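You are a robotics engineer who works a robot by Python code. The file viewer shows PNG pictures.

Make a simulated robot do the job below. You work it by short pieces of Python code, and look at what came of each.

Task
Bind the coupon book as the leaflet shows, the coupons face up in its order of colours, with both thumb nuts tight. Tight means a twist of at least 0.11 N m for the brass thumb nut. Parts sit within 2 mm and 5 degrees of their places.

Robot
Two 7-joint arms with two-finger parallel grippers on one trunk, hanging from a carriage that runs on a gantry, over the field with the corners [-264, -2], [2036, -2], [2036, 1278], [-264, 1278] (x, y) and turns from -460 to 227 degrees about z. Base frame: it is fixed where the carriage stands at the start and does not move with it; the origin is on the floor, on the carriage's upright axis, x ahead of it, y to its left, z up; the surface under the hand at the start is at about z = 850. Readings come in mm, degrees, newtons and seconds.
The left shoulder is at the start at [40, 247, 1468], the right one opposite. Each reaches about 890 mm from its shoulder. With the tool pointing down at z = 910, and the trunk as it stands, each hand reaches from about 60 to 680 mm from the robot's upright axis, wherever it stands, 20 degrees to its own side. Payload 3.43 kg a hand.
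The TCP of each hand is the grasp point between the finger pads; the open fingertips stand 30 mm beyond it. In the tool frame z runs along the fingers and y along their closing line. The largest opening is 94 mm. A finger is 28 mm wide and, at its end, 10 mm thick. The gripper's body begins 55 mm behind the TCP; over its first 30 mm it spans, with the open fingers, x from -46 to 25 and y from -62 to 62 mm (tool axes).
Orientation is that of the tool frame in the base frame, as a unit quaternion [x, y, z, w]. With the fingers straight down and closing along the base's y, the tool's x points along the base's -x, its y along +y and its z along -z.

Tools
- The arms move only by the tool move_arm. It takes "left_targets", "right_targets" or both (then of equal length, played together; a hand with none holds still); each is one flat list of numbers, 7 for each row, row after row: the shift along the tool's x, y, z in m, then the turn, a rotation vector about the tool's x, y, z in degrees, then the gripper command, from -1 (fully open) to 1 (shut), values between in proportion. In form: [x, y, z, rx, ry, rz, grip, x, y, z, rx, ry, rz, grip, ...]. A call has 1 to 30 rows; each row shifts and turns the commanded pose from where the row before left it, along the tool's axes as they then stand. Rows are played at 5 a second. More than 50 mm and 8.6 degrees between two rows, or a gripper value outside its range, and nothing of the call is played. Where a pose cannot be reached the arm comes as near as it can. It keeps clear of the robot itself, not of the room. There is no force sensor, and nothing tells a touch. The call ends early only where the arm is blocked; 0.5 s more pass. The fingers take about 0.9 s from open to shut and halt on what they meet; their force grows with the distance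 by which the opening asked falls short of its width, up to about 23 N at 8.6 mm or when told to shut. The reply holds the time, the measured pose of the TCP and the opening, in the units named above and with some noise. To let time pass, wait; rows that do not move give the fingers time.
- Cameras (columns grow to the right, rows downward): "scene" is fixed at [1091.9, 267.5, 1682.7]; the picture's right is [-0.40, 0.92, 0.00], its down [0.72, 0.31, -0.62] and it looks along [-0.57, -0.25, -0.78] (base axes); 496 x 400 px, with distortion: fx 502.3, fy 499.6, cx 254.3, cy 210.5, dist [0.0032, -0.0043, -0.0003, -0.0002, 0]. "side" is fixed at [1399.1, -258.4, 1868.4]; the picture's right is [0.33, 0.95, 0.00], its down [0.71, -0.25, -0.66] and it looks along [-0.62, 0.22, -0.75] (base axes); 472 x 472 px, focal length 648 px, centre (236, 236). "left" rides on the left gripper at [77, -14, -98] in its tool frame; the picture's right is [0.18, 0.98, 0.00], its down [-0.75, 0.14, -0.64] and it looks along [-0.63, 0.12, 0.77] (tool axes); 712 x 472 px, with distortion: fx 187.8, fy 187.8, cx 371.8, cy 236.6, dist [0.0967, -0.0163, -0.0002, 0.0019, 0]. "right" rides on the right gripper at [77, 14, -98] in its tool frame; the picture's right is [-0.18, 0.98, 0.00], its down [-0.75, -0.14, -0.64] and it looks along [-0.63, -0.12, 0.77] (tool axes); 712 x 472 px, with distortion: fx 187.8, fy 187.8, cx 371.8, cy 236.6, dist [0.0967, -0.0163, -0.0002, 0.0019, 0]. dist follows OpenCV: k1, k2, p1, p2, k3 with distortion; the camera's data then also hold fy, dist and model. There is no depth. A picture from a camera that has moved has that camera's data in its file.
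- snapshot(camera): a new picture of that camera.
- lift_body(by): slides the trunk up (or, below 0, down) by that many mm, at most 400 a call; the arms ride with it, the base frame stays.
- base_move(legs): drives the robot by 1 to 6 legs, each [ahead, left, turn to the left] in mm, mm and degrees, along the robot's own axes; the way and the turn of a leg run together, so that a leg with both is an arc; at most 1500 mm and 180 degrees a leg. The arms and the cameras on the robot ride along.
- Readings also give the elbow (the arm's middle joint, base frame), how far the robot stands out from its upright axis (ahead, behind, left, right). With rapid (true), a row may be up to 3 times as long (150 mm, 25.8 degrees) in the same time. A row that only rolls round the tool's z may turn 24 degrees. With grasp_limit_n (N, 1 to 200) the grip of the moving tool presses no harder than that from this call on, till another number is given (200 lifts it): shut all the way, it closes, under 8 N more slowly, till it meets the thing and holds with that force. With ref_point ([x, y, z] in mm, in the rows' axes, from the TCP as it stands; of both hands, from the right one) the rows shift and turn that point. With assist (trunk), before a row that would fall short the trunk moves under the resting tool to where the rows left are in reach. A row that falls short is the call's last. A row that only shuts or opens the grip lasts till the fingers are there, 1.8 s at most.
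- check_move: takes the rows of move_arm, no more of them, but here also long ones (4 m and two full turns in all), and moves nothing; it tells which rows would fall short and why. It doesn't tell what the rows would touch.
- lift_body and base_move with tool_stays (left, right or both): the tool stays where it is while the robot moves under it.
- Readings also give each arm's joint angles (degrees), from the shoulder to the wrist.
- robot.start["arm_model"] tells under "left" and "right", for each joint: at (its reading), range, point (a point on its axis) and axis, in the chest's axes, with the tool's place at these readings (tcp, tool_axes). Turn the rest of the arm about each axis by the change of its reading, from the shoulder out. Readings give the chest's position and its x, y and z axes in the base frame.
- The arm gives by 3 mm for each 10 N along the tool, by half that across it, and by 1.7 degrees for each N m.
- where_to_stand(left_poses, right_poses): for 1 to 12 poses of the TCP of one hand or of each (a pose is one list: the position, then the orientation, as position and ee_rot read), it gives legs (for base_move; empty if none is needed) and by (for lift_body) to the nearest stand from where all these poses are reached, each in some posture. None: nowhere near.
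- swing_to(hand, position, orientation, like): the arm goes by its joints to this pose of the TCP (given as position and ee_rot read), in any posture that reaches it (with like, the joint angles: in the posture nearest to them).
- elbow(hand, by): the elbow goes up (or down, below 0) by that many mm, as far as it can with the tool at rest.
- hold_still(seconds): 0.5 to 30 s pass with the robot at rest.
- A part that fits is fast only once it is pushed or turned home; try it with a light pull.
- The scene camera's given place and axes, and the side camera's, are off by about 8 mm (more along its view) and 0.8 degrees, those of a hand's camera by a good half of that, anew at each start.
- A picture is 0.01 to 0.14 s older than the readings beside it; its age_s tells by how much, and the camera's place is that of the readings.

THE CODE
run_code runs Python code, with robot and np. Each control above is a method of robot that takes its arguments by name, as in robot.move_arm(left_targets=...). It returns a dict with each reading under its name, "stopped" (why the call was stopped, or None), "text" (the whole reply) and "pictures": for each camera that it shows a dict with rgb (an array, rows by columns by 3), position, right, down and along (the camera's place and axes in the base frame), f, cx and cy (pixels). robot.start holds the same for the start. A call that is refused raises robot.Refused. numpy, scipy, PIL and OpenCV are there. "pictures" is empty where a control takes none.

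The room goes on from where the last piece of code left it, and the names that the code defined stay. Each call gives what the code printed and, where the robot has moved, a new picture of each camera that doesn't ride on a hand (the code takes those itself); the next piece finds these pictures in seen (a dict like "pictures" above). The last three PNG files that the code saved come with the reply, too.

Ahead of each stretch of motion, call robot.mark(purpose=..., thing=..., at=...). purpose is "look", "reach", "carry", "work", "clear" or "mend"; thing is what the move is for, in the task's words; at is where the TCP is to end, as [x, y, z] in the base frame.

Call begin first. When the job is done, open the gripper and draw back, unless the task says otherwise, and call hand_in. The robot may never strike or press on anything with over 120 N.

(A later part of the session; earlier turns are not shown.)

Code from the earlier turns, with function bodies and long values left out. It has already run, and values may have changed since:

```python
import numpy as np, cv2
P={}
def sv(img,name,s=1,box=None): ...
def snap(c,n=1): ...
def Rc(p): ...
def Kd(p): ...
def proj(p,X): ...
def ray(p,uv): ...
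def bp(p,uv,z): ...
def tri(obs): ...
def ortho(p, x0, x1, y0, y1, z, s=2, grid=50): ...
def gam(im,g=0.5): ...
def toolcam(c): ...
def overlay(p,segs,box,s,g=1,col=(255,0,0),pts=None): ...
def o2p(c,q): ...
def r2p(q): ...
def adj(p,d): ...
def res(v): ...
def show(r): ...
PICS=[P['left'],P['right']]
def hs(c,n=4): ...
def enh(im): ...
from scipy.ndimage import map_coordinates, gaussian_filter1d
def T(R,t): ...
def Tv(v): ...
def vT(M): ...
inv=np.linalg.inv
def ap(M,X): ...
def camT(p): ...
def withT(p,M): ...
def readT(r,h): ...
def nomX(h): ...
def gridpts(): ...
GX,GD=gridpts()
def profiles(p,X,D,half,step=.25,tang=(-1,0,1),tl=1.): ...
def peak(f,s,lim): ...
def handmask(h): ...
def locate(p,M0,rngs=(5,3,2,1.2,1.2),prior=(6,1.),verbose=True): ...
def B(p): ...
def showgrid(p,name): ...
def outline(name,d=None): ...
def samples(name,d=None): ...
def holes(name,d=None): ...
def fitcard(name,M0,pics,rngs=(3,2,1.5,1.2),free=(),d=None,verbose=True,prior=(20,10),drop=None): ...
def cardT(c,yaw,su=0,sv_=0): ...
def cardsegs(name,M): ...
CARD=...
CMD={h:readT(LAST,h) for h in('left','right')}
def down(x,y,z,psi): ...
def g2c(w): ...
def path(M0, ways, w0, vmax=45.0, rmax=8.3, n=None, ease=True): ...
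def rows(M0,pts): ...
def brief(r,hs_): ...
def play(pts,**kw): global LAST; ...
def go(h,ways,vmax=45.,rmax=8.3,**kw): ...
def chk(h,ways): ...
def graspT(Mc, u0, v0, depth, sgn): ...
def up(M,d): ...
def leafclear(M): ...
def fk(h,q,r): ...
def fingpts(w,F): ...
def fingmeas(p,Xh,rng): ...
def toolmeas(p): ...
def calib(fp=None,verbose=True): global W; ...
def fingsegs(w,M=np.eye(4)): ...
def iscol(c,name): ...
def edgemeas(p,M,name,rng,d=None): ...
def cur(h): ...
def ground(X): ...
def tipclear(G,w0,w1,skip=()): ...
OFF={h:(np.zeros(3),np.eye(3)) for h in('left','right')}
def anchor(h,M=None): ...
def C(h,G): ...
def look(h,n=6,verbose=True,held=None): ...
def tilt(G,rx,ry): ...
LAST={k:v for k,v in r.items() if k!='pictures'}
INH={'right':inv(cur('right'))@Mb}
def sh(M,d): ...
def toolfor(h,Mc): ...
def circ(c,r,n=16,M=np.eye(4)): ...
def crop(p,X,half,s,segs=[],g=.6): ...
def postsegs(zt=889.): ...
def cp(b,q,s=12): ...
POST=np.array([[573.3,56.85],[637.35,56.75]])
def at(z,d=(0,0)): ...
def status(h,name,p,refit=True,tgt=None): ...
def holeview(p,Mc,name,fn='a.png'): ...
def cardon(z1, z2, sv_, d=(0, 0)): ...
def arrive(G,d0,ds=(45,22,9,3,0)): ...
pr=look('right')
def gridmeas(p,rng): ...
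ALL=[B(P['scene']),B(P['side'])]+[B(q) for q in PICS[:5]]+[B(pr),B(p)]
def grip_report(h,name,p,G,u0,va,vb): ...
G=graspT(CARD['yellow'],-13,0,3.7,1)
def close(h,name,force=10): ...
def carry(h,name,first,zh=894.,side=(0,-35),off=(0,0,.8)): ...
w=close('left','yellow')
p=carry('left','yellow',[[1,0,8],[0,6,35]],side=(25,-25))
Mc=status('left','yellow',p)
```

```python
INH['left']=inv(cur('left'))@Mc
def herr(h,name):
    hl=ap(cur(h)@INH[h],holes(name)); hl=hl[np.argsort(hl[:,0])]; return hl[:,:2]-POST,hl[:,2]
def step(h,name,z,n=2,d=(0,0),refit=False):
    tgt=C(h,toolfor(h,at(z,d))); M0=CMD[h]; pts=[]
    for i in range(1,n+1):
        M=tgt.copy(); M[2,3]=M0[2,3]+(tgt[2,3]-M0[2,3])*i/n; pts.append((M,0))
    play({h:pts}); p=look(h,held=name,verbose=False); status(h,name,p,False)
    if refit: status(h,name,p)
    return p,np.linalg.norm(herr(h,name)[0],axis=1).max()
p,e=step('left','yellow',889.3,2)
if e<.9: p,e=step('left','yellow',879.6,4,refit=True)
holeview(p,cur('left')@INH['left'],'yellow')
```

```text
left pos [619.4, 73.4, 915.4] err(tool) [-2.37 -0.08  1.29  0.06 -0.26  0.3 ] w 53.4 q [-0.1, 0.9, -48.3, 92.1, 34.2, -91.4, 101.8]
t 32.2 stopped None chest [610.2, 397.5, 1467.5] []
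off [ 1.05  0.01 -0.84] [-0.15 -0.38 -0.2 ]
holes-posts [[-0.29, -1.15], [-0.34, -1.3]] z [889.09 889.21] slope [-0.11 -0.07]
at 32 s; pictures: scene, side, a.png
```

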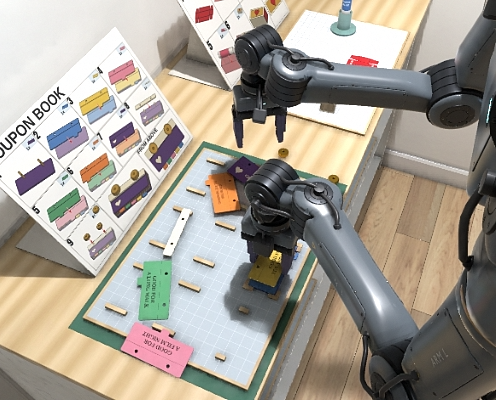

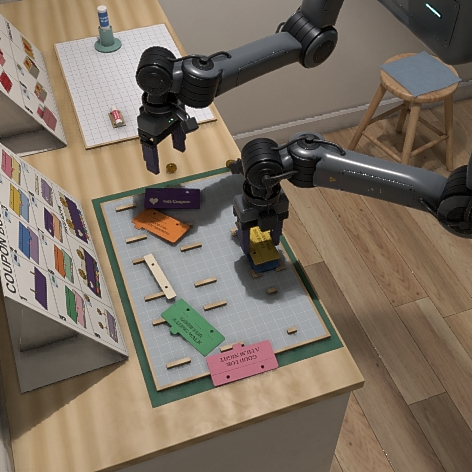

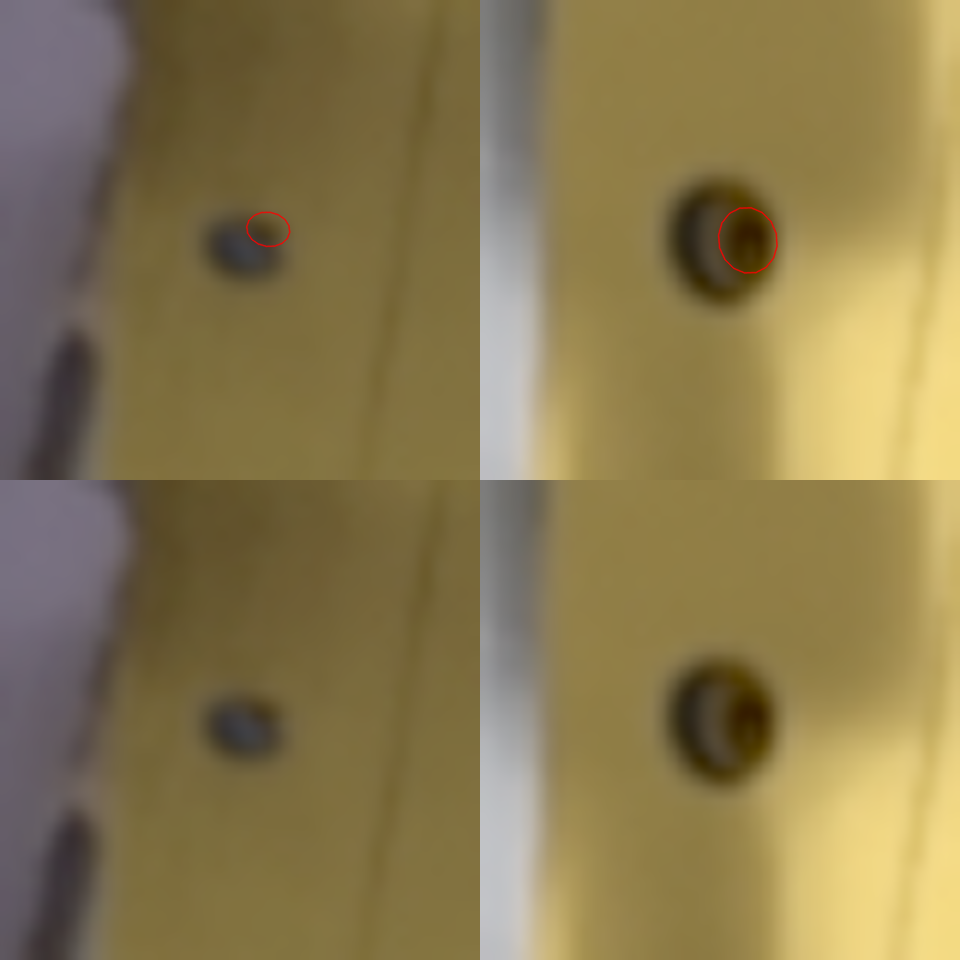

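```python
p,e=step('left','yellow',888.4,1)
if e<.8: p,e=step('left','yellow',879.6,4,refit=True)
holeview(p,cur('left')@INH['left'],'yellow')
```

```text
left pos [618.3, 76.5, 914.7] err(tool) [-0.97  1.73  1.21 -0.   -0.26 -0.13] w 53.4 q [-0.3, 1.0, -48.5, 92.0, 34.5, -91.2, 102.2]
t 32.7 stopped None chest [610.3, 397.5, 1467.5] []
off [ 0.52  0.2  -1.09] [-0.1  -0.5   0.14]
holes-posts [[-0.36, -0.06], [-0.41, 0.33]] z [888.04 888.17] slope [-0.12 -0.05]
left pos [619.5, 74.4, 907.4] err(tool) [-1.63 -0.17 -0.05  0.28  0.08  0.11] w 53.4 q [-1.3, 0.3, -46.9, 91.2, 33.8, -89.4, 100.9]
t 33.8 stopped None chest [610.2, 397.5, 1467.5] []
off [1.27 0.41 0.18] [-0.26 -0.17 -0.  ]
holes-posts [[0.56, 0.24], [0.51, 0.1]] z [881.18 880.81] slope [0.33 0.16]
slip [ 0.   -0.01  0.11  0.02 -0.12 -0.  ]
holes-posts [[0.55, 0.26], [0.5, 0.11]] z [881.36 880.86] slope [0.45 0.18]
at 34 s; pictures: scene, side, a.png
```

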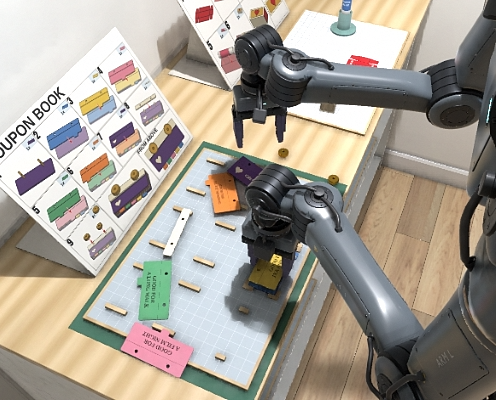

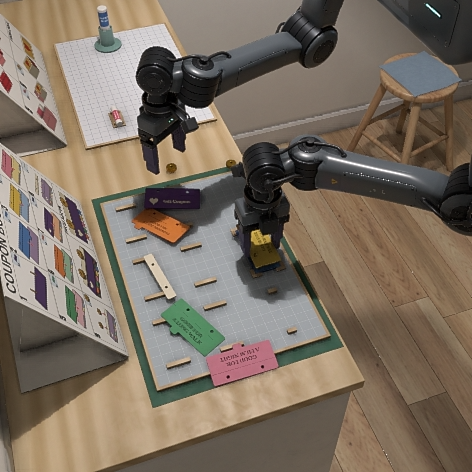

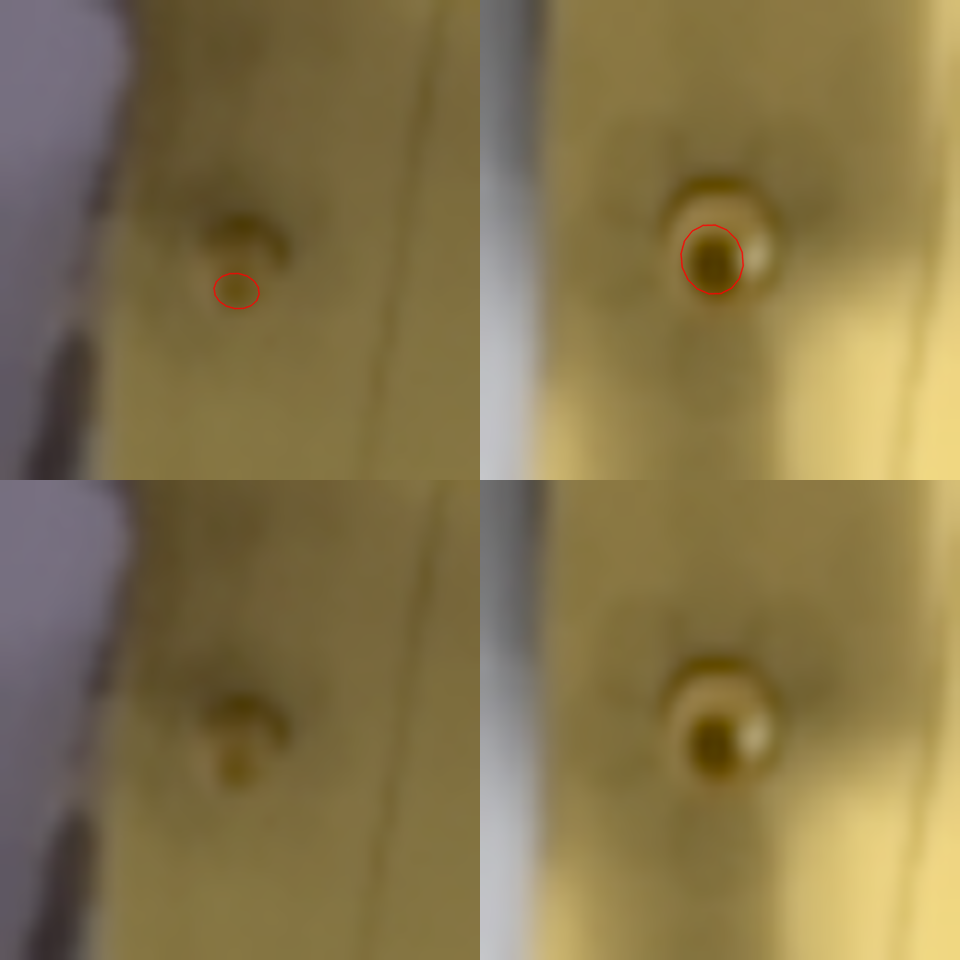

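```python
def step(h,name,z,n=2,d=(0,0),refit=False,gain=1.):
    e,zz=herr(h,name); M0=CMD[h]; dy=-np.degrees((e[1,1]-e[0,1])/64); dy=dy if abs(dy)>.25 else 0
    c=np.r_[POST.mean(0),0]; tgt=T(np.eye(3),c)@Tv([0,0,0,0,0,dy*gain])@T(np.eye(3),-c)@M0; tgt[:2,3]+=(np.array(d)-e.mean(0))*gain
    pts=[(sh(tgt,[0,0,(z-zz.mean())*i/n]),0) for i in range(1,n+1)]
    play({h:pts}); p=look(h,held=name,verbose=False); status(h,name,p,False)
    if refit: p['Mc']=status(h,name,p)
    return p,np.linalg.norm(herr(h,name)[0],axis=1).max()
p,e=step('left','yellow',877.9,2,gain=.8)
if e<.35: p,e=step('left','yellow',873,3,refit=True)
```

```text
left pos [619.7, 74.6, 904.7] err(tool) [-2.25  0.17 -0.46  0.17  0.08  0.11] w 53.4 q [-1.5, 0.1, -46.6, 90.7, 33.7, -88.9, 100.7]
t 34.4 stopped None chest [610.2, 397.5, 1467.5] []
off [1.85 0.63 0.32] [-0.19 -0.19 -0.02]
holes-posts [[0.71, 0.37], [0.66, 0.21]] z [878.19 877.84] slope [0.31 0.09]
at 34 s; pictures: scene, side
```

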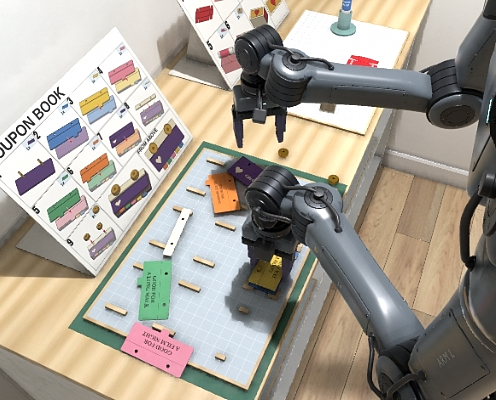

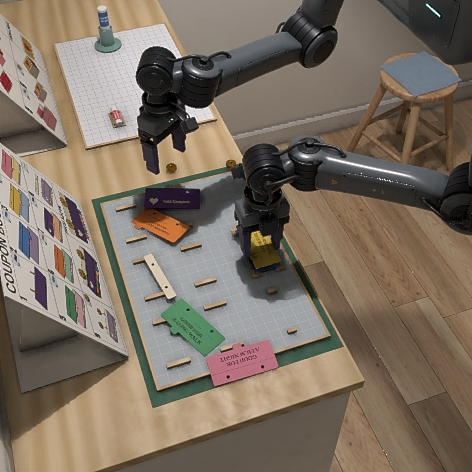

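```python
p,e=step('left','yellow',877.6,1,gain=1.)
if e<.35: p,e=step('left','yellow',873,3,refit=True)
```

```text
left pos [619.2, 74.2, 902.7] err(tool) [-2.46  0.06  1.13  0.17  0.08  0.11] w 53.4 q [-1.5, -0.2, -46.6, 90.4, 33.6, -88.6, 100.7]
t 35.0 stopped None chest [610.3, 397.5, 1467.5] []
off [ 1.4   0.52 -0.29] [-0.24 -0.16 -0.01]
holes-posts [[-0.43, -0.06], [-0.48, -0.22]] z [877.2  876.82] slope [0.34 0.15]
at 35 s; pictures: scene, side
```

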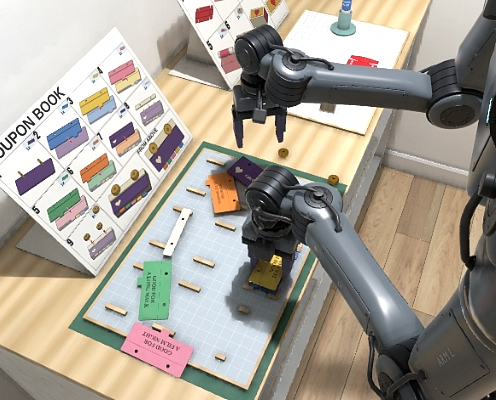

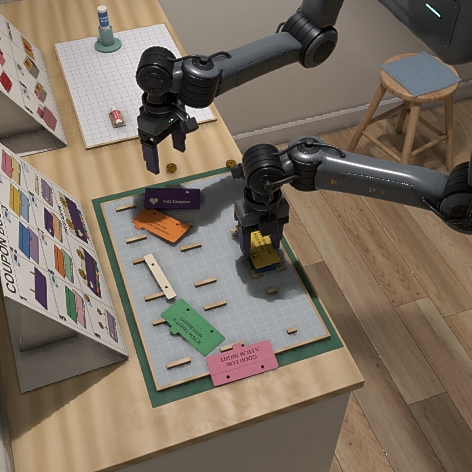

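```python
p,e=step('left','yellow',873.5,3,gain=.5,refit=True)
```

```text
left pos [618.5, 74.1, 900.7] err(tool) [-1.51 -0.12 -0.37  0.17  0.08  0.11] w 53.4 q [-1.6, -0.4, -46.4, 89.8, 33.6, -88.1, 100.7]
t 35.8 stopped None chest [610.4, 397.5, 1467.5] []
off [0.57 0.8  0.3 ] [-0.24 -0.22  0.06]
holes-posts [[-0.98, 0.23], [-1.03, 0.16]] z [874.24 873.92] slope [0.29 0.15]
slip [-0.04 -0.03  0.13 -0.16 -0.1   0.03]
holes-posts [[-0.93, 0.24], [-0.98, 0.21]] z [874.38 873.94] slope [ 0.39 -0.02]
at 36 s; pictures: scene, side
```

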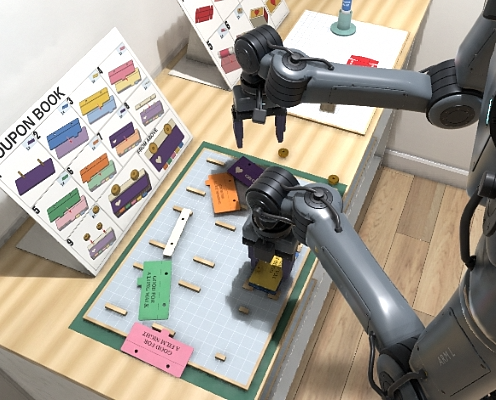

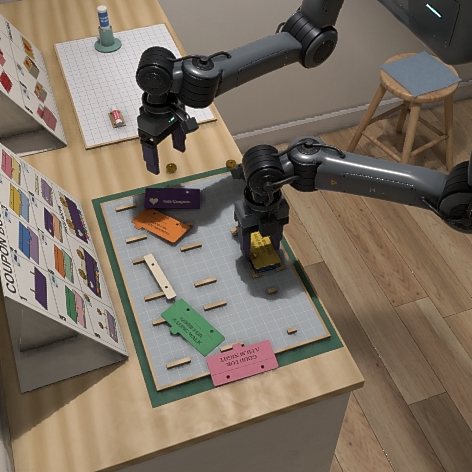

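```python
p,e=step('left','yellow',865.3,4,gain=.8,refit=True)
```

```text
left pos [619.3, 74.8, 892.9] err(tool) [-1.48  0.74 -1.35  0.51 -0.15  0.11] w 53.4 q [-2.0, -0.9, -45.7, 88.7, 33.2, -86.6, 100.2]
t 36.8 stopped None chest [610.4, 397.5, 1467.7] []
off [0.58 0.63 2.25] [-0.5  -0.27  0.05]
holes-posts [[-0.15, -0.2], [-0.2, -0.29]] z [867.44 867.18] slope [0.24 0.4 ]
slip [-0.1  -0.03  0.12 -0.35 -0.07  0.07]
holes-posts [[-0.03, -0.21], [-0.08, -0.23]] z [867.49 867.14] slope [0.31 0.06]
at 37 s; pictures: scene, side
```

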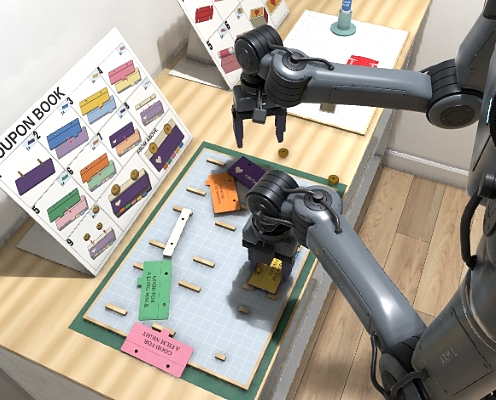

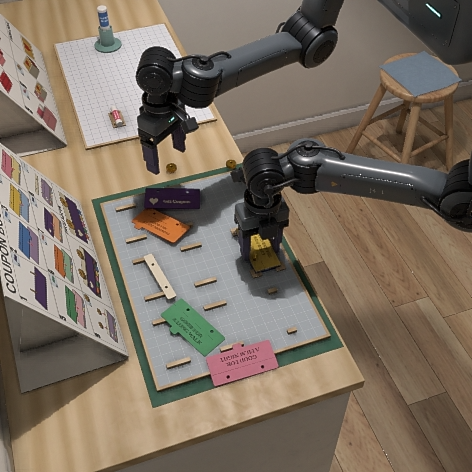

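```python
def release(h,w,rise=36):
    M=CMD[h]; robot.mark(purpose='clear',thing=CURN,at=sh(M,[0,0,rise])[:3,3].tolist())
    M1=sh(M,[0,0,max(0,OFF[h][0][2]-.6)])
    return [(M1,0),(M1,w),(sh(M1,[0,0,8]),w),(sh(M1,[0,0,rise]),w)]
CURN='yellow coupon'
r=play({'left':release('left',64,40)[1:]})
OFF['left']=(np.array([1,.5,.5]),np.eye(3))
p=look('left',held='none')
Mc=fitcard('yellow',at(865),[B(p)],rngs=(3,2,1.2)); print(ap(Mc,holes('yellow')))
sv(overlay(B(p),cardsegs('yellow',Mc),(240,0,520,240),5,.7),'b.png')
Gp=tilt(graspT(CARD['pink'],0,-14,2,-1),0,0)
for rx in(-2,0,2): M=tilt(Gp,rx,0); print(rx,np.degrees(np.arccos(-M[2,2])),ap(M,[[0,s*y,30] for s in(-1,1) for y in(43,53)]).round(1).tolist())
```

```text
left pos [620.5, 73.9, 931.2] err(tool) [-2.73 -0.15  1.98  0.05  0.08 -0.01] w 64.2 q [0.5, 2.1, -49.3, 95.1, 35.4, -93.9, 101.8]
t 37.9 stopped None chest [610.2, 397.6, 1467.4] []
n 437 med px 0.081 shift [ 0.34 -1.13 -1.49] [-0.06 -0.08 -0.14] sd [0.06 0.08 0.07 0.02 0.02 0.01]
off [ 1.48 -0.78 -0.91] [-0.13 -0.09  0.06]
yellow c [605.69  74.94 865.94] yaw 179.82 slope u,v [0.56 0.38] n [131] med 0.4 sd [0.03 0.04 0.15 0.35 0.14 0.05] {}
[[637.63  56.84 865.75]
 [573.64  57.05 866.37]]
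-2 12.373036920044607 [[787.7, -44.0, 871.0], [777.9, -43.8, 873.1], [871.6, -46.0, 852.6], [881.4, -46.2, 850.4]]
0 14.37251210600722 [[788.0, -44.0, 872.5], [778.3, -43.8, 874.9], [871.3, -46.0, 851.1], [881.0, -46.2, 848.6]]
2 16.372113165328194 [[788.4, -44.0, 873.9], [778.8, -43.8, 876.7], [870.9, -46.0, 849.7], [880.5, -46.2, 846.8]]
at 38 s; pictures: scene, side, b.png
```

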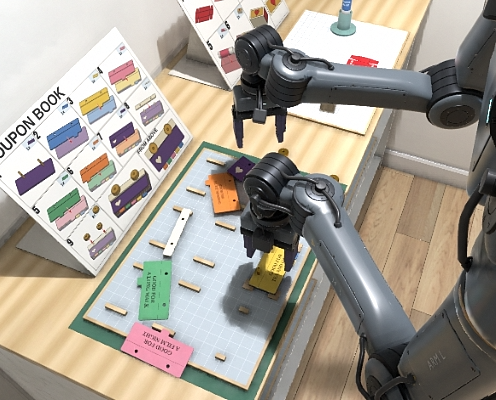

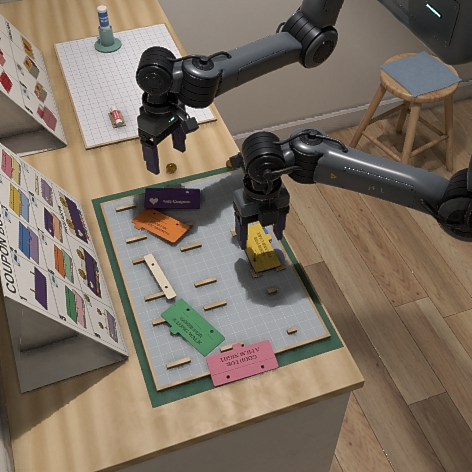

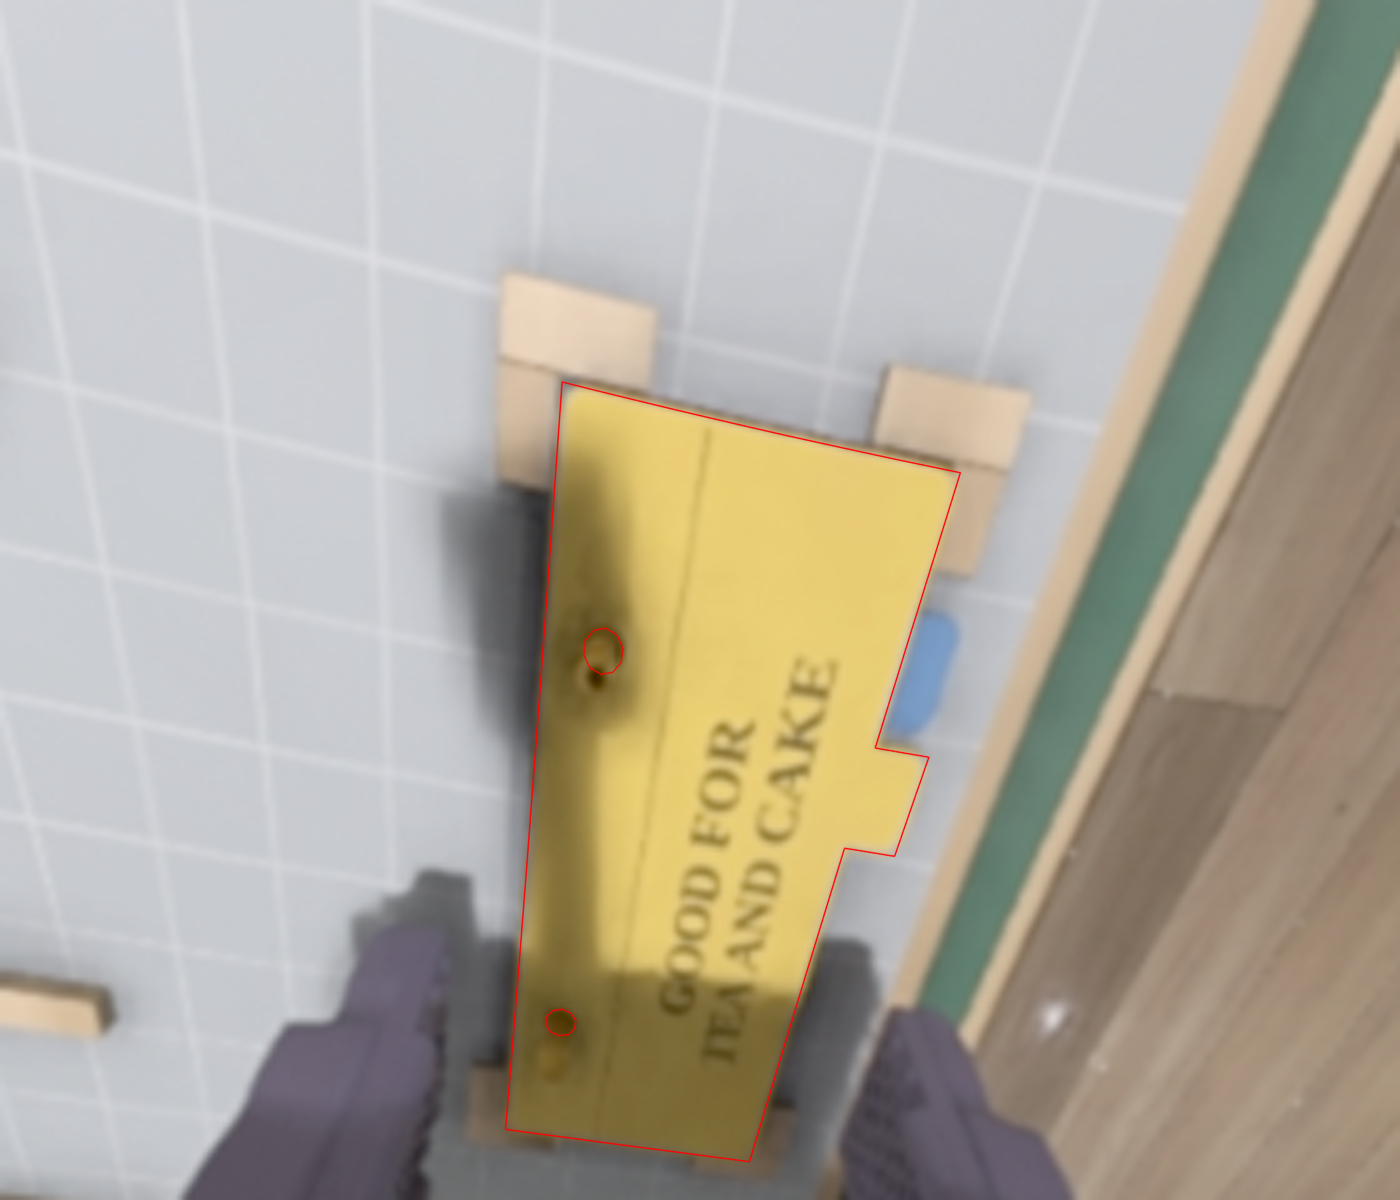

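```python
CARD['yellow']=at(865.3)
G=tilt(graspT(CARD['pink'],0,-13.5,2,-1),-2,0)
CURN='pink coupon'; robot.mark(purpose='reach',thing=CURN,at=G[:3,3].tolist())
OFF['left']=(np.array([.6,0,.3]),np.eye(3))
r=go('left',[(sh(CMD['left'],[30,-12,8]),68)]+[(C('left',M),86) for M in arrive(G,10,(35,18,8,3,0))])
p=look('left'); print('vs target',vT(inv(up(G,10))@cur('left')))
fitcard('pink',CARD['pink'],[B(p)],rngs=(2,1.2))
Mp=fitcard('pink',CARD['pink'],ALL+[B(p)],rngs=(2,1.2))
S=[(np.array([x,-110,z]),np.array([x,60,z])) for x,z in((845,858),(867,852))]+[(np.array([x,-73,866.]),np.array([x,-31,866.])) for x in(804,812)]
sv(overlay(B(p),cardsegs('pink',Mp)+fingsegs(LAST['left_grip_width'],cur('left'))+S,(200,0,560,290),4,.7),'b.png')
```

```text
left pos [839.0, -44.7, 899.8] err(tool) [ 0.3   0.99  0.43  0.05  0.06 -0.19] w 86.2 q [5.1, -10.9, 15.3, 83.9, -11.2, -89.5, -6.1]
t 42.0 stopped None chest [610.3, 397.5, 1467.6] []
n 501 med px 0.082 shift [ 0.18  0.08 -0.36] [-0.05  0.04 -0.2 ] sd [0.05 0.07 0.07 0.02 0.01 0.01]
off [ 0.89  0.02 -0.02] [-0.02  0.08  0.19]
vs target [ 0.02  0.36  0.25  0.08 -0.06 -0.18]
pink c [843.72 -45.59 859.82] yaw -91.21 slope u,v [  0.39 -13.89] n [131] med 0.49 sd [0.07 0.03 0.14 0.29 0.12 0.05] {}
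pink c [843.76 -45.38 860.23] yaw -91.28 slope u,v [  0.28 -14.46] n [131, 131, 39, 0, 45, 24, 66, 0, 95, 130] med 0.77 sd [0.03 0.02 0.05 0.11 0.05 0.03] {}
at 42 s; pictures: scene, side, b.png
```

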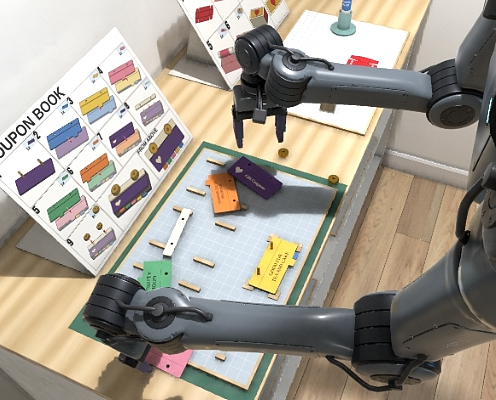

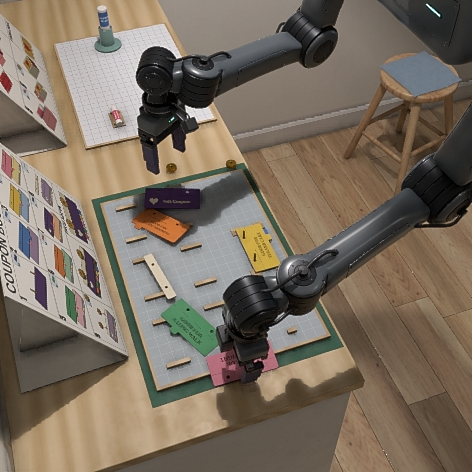

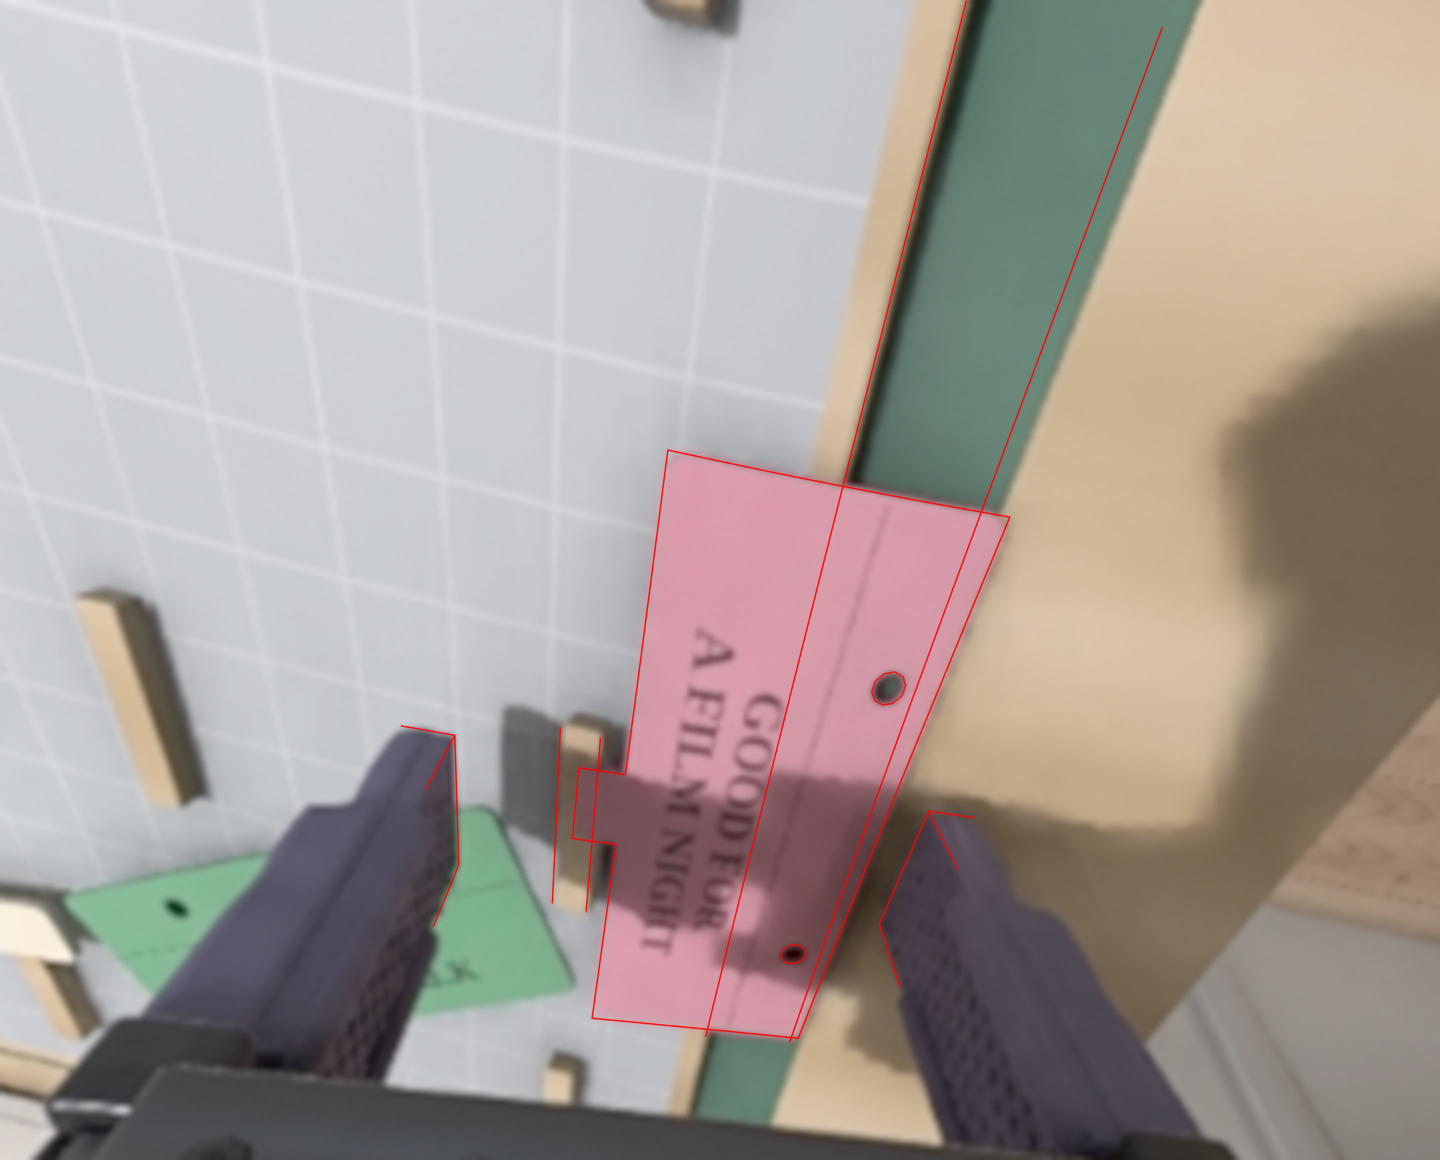

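```python
def linefit(pics,x0,z0,ys,label):
    out=[]
    for q in pics:
        X=np.array([[x0,y,z0] for y in ys],float); D=np.tile([0,1.,0],(len(X),1))
        uv,n,s,pr_,ok,sc=profiles(q,X,D,9)
        if 'mask' in q: ok&=q['mask'][np.clip(uv[:,1],0,471).astype(int),np.clip(uv[:,0],0,711).astype(int)]
        f=np.linalg.norm(gaussian_filter1d(pr_,.6/.25,axis=1,order=1,mode='nearest')*4,axis=2); o,v,i,good=peak(f,s,4); ok&=good&(v>10)
        if ok.sum()>3:
            Y=bp(q,(uv+n*o[:,None])[ok],z0); k=(x0-q['position'][0])/(q['position'][2]-z0)
            print(label,'cam',q['position'].round(0),'n',ok.sum(),'x@z0',np.median(Y[:,0]).round(2),'sd',Y[:,0].std().round(2),'dx/dz',round(-k,2))
pics=[B(P['scene']),B(P['side']),B(PICS[0]),B(PICS[2]),B(p),ALL[-1]]
linefit(pics,870,852,np.arange(20,130,4),'mat')
linefit(pics,870,852,np.arange(-150,-112,3),'mat-')
linefit(pics,845,858,np.arange(20,120,4),'board')
linefit(pics,936,850,np.arange(-150,130,6),'table')
```

```text
mat cam [1093.  260. 1690.] n 10 x@z0 870.79 sd 0.11 dx/dz 0.27
mat cam [1398. -256. 1871.] n 28 x@z0 870.97 sd 0.14 dx/dz 0.52
mat cam [ 545.  145. 1239.] n 28 x@z0 867.6 sd 2.69 dx/dz -0.84
mat cam [848.  32. 998.] n 10 x@z0 870.09 sd 0.03 dx/dz -0.15
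mat- cam [1093.  260. 1690.] n 13 x@z0 870.76 sd 0.18 dx/dz 0.27
mat- cam [1398. -256. 1871.] n 13 x@z0 871.02 sd 0.1 dx/dz 0.52
mat- cam [ 545.  145. 1239.] n 13 x@z0 867.89 sd 0.17 dx/dz -0.84
mat- cam [ 771. -144. 1240.] n 13 x@z0 869.79 sd 0.1 dx/dz -0.25
mat- cam [ 802. -125. 1006.] n 8 x@z0 869.23 sd 0.07 dx/dz -0.44
board cam [1093.  260. 1690.] n 25 x@z0 844.83 sd 0.1 dx/dz 0.3
board cam [1398. -256. 1871.] n 25 x@z0 844.99 sd 0.05 dx/dz 0.55
board cam [ 545.  145. 1239.] n 22 x@z0 844.12 sd 0.79 dx/dz -0.79
board cam [848.  32. 998.] n 9 x@z0 845.22 sd 0.05 dx/dz 0.02
table cam [ 545.  145. 1239.] n 23 x@z0 943.83 sd 4.2 dx/dz -1.0
at 42 s; pictures: none, as the robot has not moved
```

```python
CARD['pink']=cardT([843.75,-45.45,860.05],-91.25,.3,-14.1)
G=tilt(graspT(CARD['pink'],0,-14,2,-1),-1.9,0)
G[2,3]+=849.2-ap(G,[0,53,30])[2]
print(ap(G,[[0,43,30],[0,53,30]]),ap(inv(G)@CARD['pink'],[[0,27,0],[0,-36,0]]))
r=go('left',[(C('left',up(G,4.5)),86),(C('left',up(G,1.5)),86),(C('left',G),86)])
p=look('left'); Mc,I=grip_report('left','pink',p,G,0,-36,27); print(ap(cur('left'),[[0,43,30],[0,53,30]]))
sv(overlay(B(p),fingsegs(LAST['left_grip_width'],cur('left')),(290,140,490,260),7,.7),'b.png')
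```

```text
[[871.71 -46.1  851.31]
 [881.48 -46.32 849.2 ]] [[ -0.01  40.81  28.27]
 [ -0.01 -22.16  26.18]]
left pos [837.7, -45.7, 890.4] err(tool) [-0.5   2.38 -1.18  0.22 -0.08 -0.32] w 86.2 q [5.1, -10.5, 14.7, 82.2, -10.9, -87.8, -5.8]
t 42.9 stopped None chest [610.3, 397.4, 1467.6] []
n 460 med px 0.078 shift [ 0.73 -0.02  1.31] [-0.09 -0.   -0.22] sd [0.04 0.07 0.07 0.02 0.01 0.01]
off [ 1.66 -0.16  1.4 ] [-0.1   0.21  0.38]
vs target [-0.16  0.45 -1.56  0.13 -0.12 -0.17] card moved [ 0.15  0.04 -0.21  0.15  0.15  0.05]
edges in tool [[0.1, -22.51, 28.09], [-0.02, 40.46, 29.87]]
[[872.38 -46.21 852.66]
 [882.15 -46.4  850.53]]
at 43 s; pictures: scene, side, b.png
```

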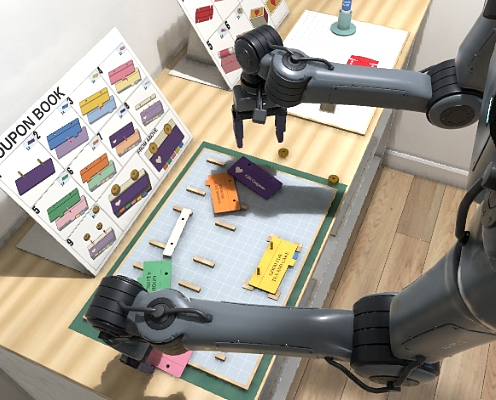

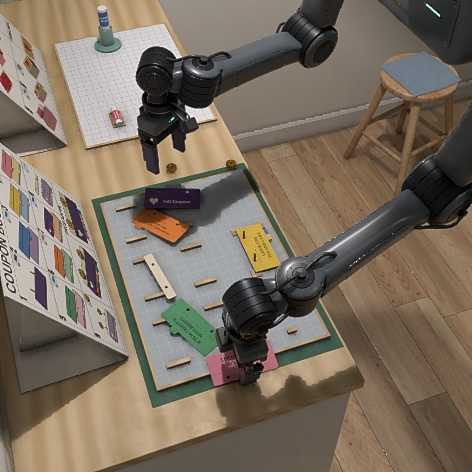

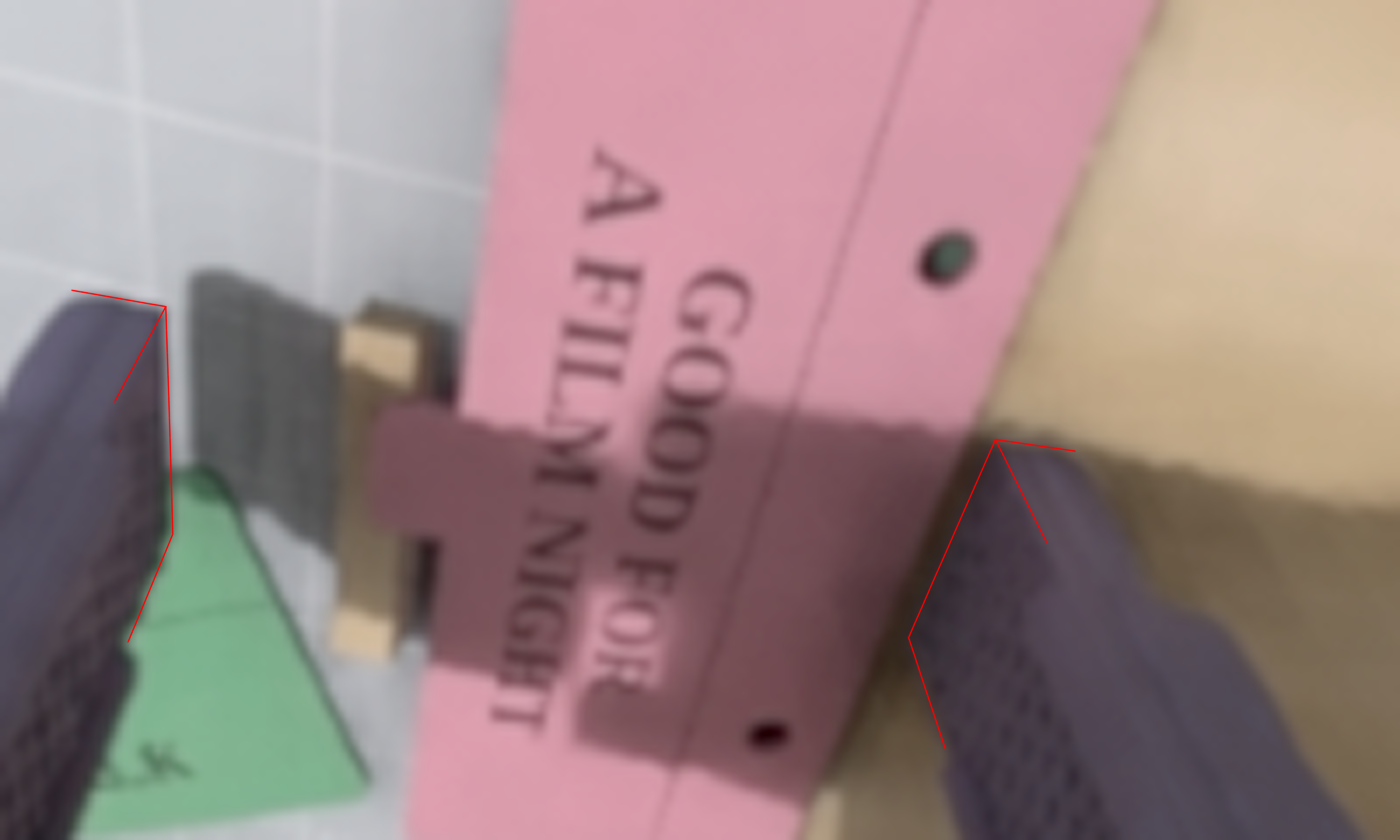

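```python
r=play({'left':[(sh(CMD['left'],[-.5,0,-1.5]),86)]})
p=look('left'); Mc,I=grip_report('left','pink',p,G,0,-36,27); print(ap(cur('left'),[[0,43,30],[0,53,30]]))
sv(overlay(B(p),[],(290,140,490,260),7,.7),'b.png')
```

```text
left pos [837.5, -45.7, 890.0] err(tool) [-0.5   2.45 -2.32 -0.18 -0.13 -0.15] w 85.9 q [5.0, -10.2, 14.0, 82.2, -10.7, -87.6, -5.4]
t 43.3 stopped None chest [611.1, 397.7, 1468.1] []
n 460 med px 0.082 shift [-0.34  0.21  1.04] [-0.13  0.25  0.24] sd [0.04 0.07 0.07 0.02 0.01 0.01]
off [ 1.92 -0.08  2.5 ] [-0.18 -0.15  0.37]
vs target [-0.09  0.3  -1.11 -0.24 -0.18 -0.14] card moved [ 0.05  0.    0.32 -0.99  0.36  0.09]
edges in tool [[0.12, -22.53, 26.25], [0.08, 40.38, 29.68]]
[[872.39 -46.2  852.48]
 [882.17 -46.4  850.41]]
at 43 s; pictures: scene, side, b.png
```

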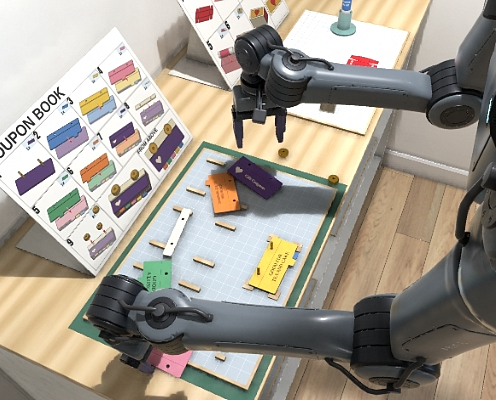

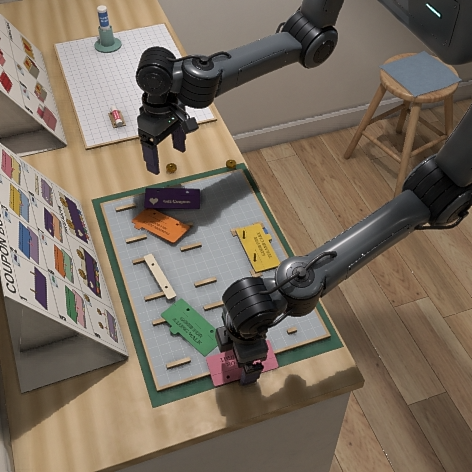

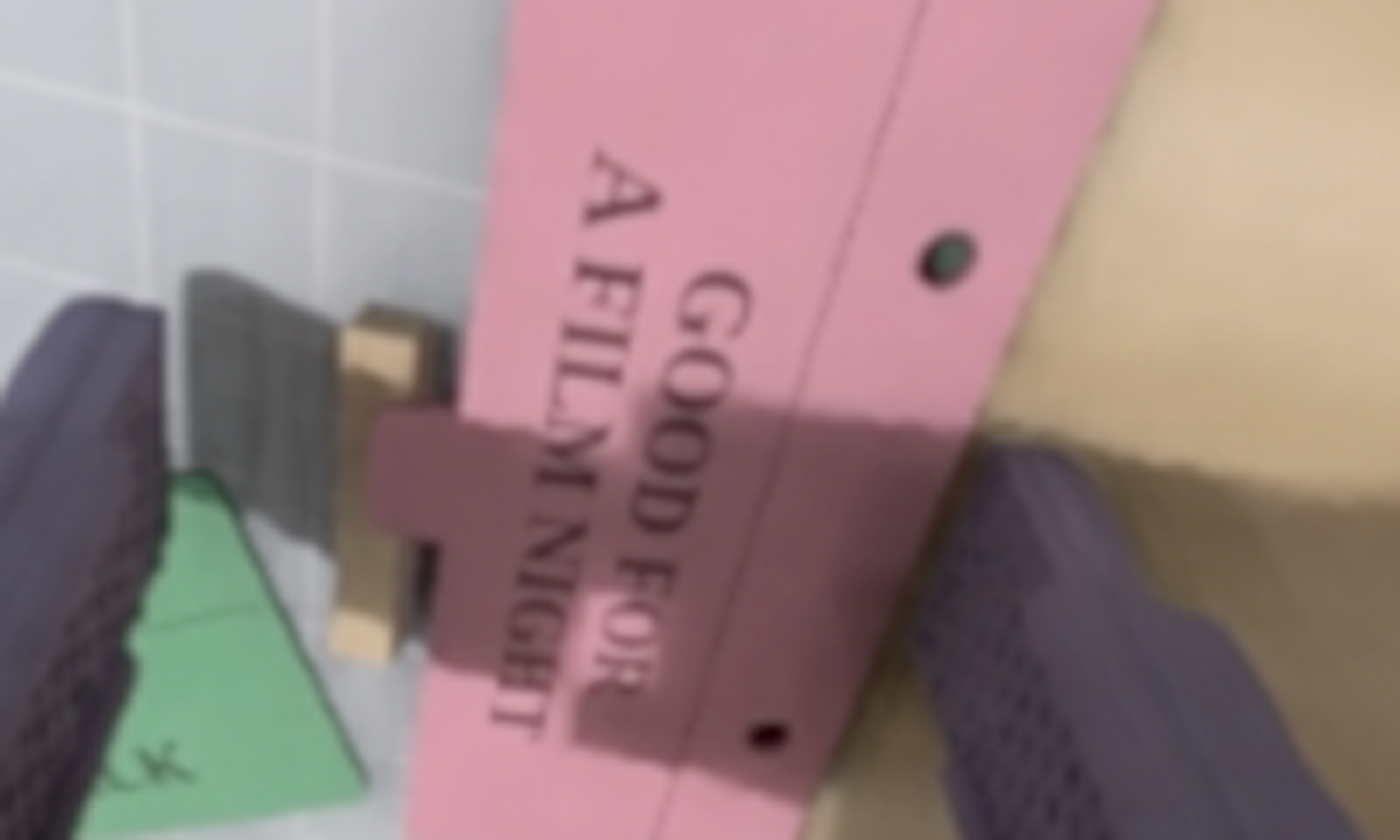

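```python
M=sh(CMD['left'],[0,0,.5])
r=play({'left':[(M,82),(M,77),(M,73)]})
p=look('left'); 
Mc=fitcard('pink',CARD['pink']@Tv([0,-2,0,0,0,0]),[B(p)],rngs=(5,3,2,1.2)); print(vT(inv(CARD['pink'])@Mc)); w=LAST['left_grip_width']
print(ap(inv(cur('left'))@Mc,[[0,27,0],[0,-36,0]]),ap(cur('left'),[[0,w/2,30],[0,w/2+10,30]]))
sv(overlay(B(p),cardsegs('pink',CARD['pink']),(290,140,490,260),7,.7),'b.png')
```

```text
left pos [835.5, -45.4, 889.2] err(tool) [-0.24  0.76 -0.63 -0.02  0.04 -0.01] w 74.3 q [5.0, -10.2, 14.2, 82.0, -10.8, -87.6, -5.7]
t 45.1 stopped None chest [610.9, 397.8, 1468.0] []
n 466 med px 0.08 shift [-0.13  0.43 -1.55] [ 0.13 -0.23  0.16] sd [0.04 0.07 0.07 0.02 0.01 0.01]
off [1.25 0.5  0.88] [-0.11 -0.06  0.08]
pink c [840.07 -45.26 860.75] yaw -91.67 slope u,v [  0.42 -12.87] n [103] med 0.41 sd [0.08 0.04 0.22 0.5  0.18 0.06] {}
[-0.11 -3.75 -0.22  1.23 -0.02 -0.44]
[[ -0.47  37.13  27.74]
 [ -0.14 -25.86  26.85]] [[865.93 -45.61 852.53]
 [875.71 -45.86 850.44]]
at 45 s; pictures: scene, side, b.png
```

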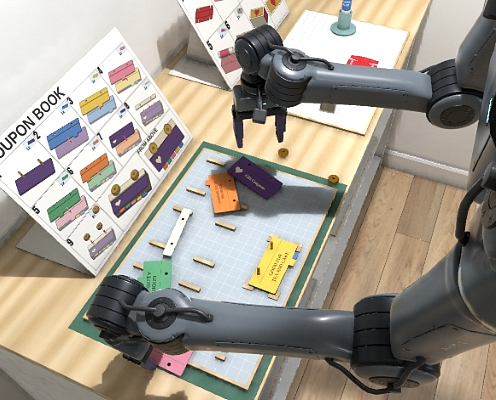

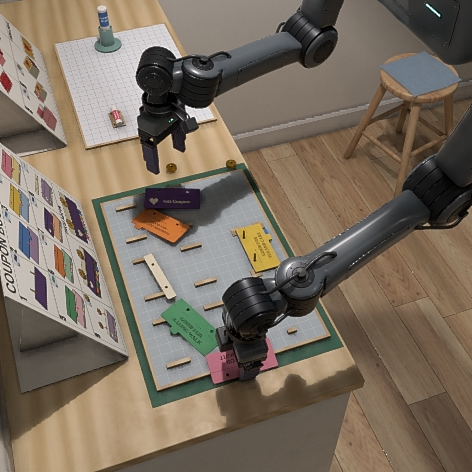

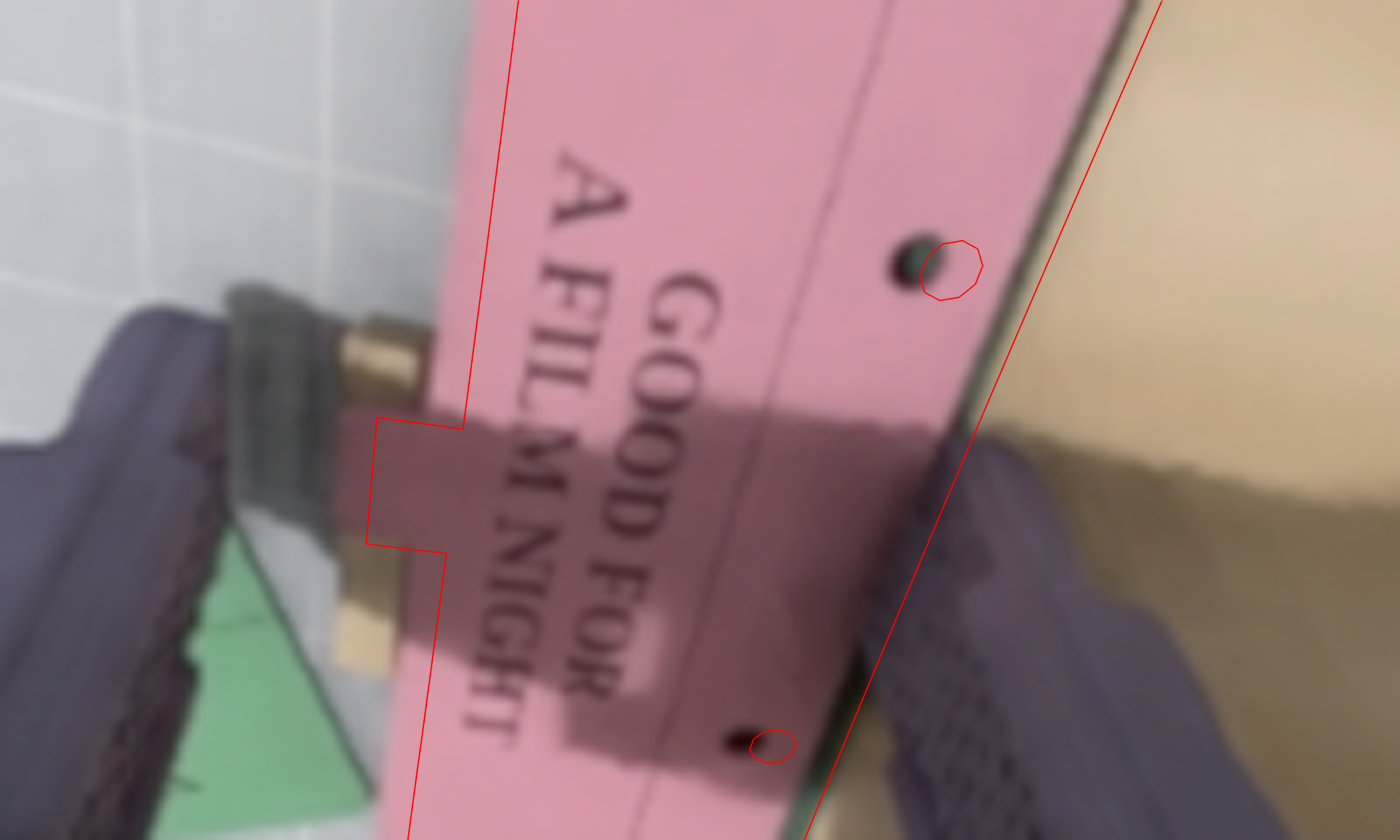

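```python
M=CMD['left']
r=play({'left':[(M@Tv([0,-1.5,0,0,0,0]),69),(M@Tv([0,-3.5,.4,0,0,0]),66),(M@Tv([0,-4,1.,0,0,0]),66),(M@Tv([0,-4,1.,0,0,0]),0)]})
p=look('left',held='pink')
Mc=fitcard('pink',Mc@Tv([0,-9.5,0,0,0,.4]),[B(p)],rngs=(4,3,2,1.2)); INH['left']=inv(cur('left'))@Mc; w=LAST['left_grip_width']
print(ap(INH['left'],[[0,27,0],[0,-36,0]]),ap(cur('left'),[[0,w/2,30],[0,w/2+10,30]]))
sv(overlay(B(p),cardsegs('pink',Mc),(270,80,490,260),6,.7),'b.png')
```

```text
left pos [831.5, -43.9, 888.5] err(tool) [ 1.16  0.96 -0.1  -0.02  0.04 -0.01] w 62.6 q [4.8, -10.3, 13.4, 82.1, -10.6, -87.5, -5.2]
t 46.4 stopped None chest [610.9, 397.8, 1468.0] []
n 459 med px 0.088 shift [-0.96  0.23  0.04] [0.03 0.04 0.03] sd [0.05 0.07 0.07 0.02 0.01 0.01]
off [0.36 0.79 0.87] [-0.08 -0.1   0.07]
pink c [830.56 -44.72 865.57] yaw -91.04 slope u,v [  0.56 -16.99] n [96] med 0.44 sd [0.1  0.05 0.61 1.19 0.17 0.06] {}
[[ -0.21  31.57  25.79]
 [ -0.49 -31.19  20.33]] [[855.24 -45.05 853.62]
 [865.01 -45.3  851.53]]
at 46 s; pictures: scene, side, b.png
```

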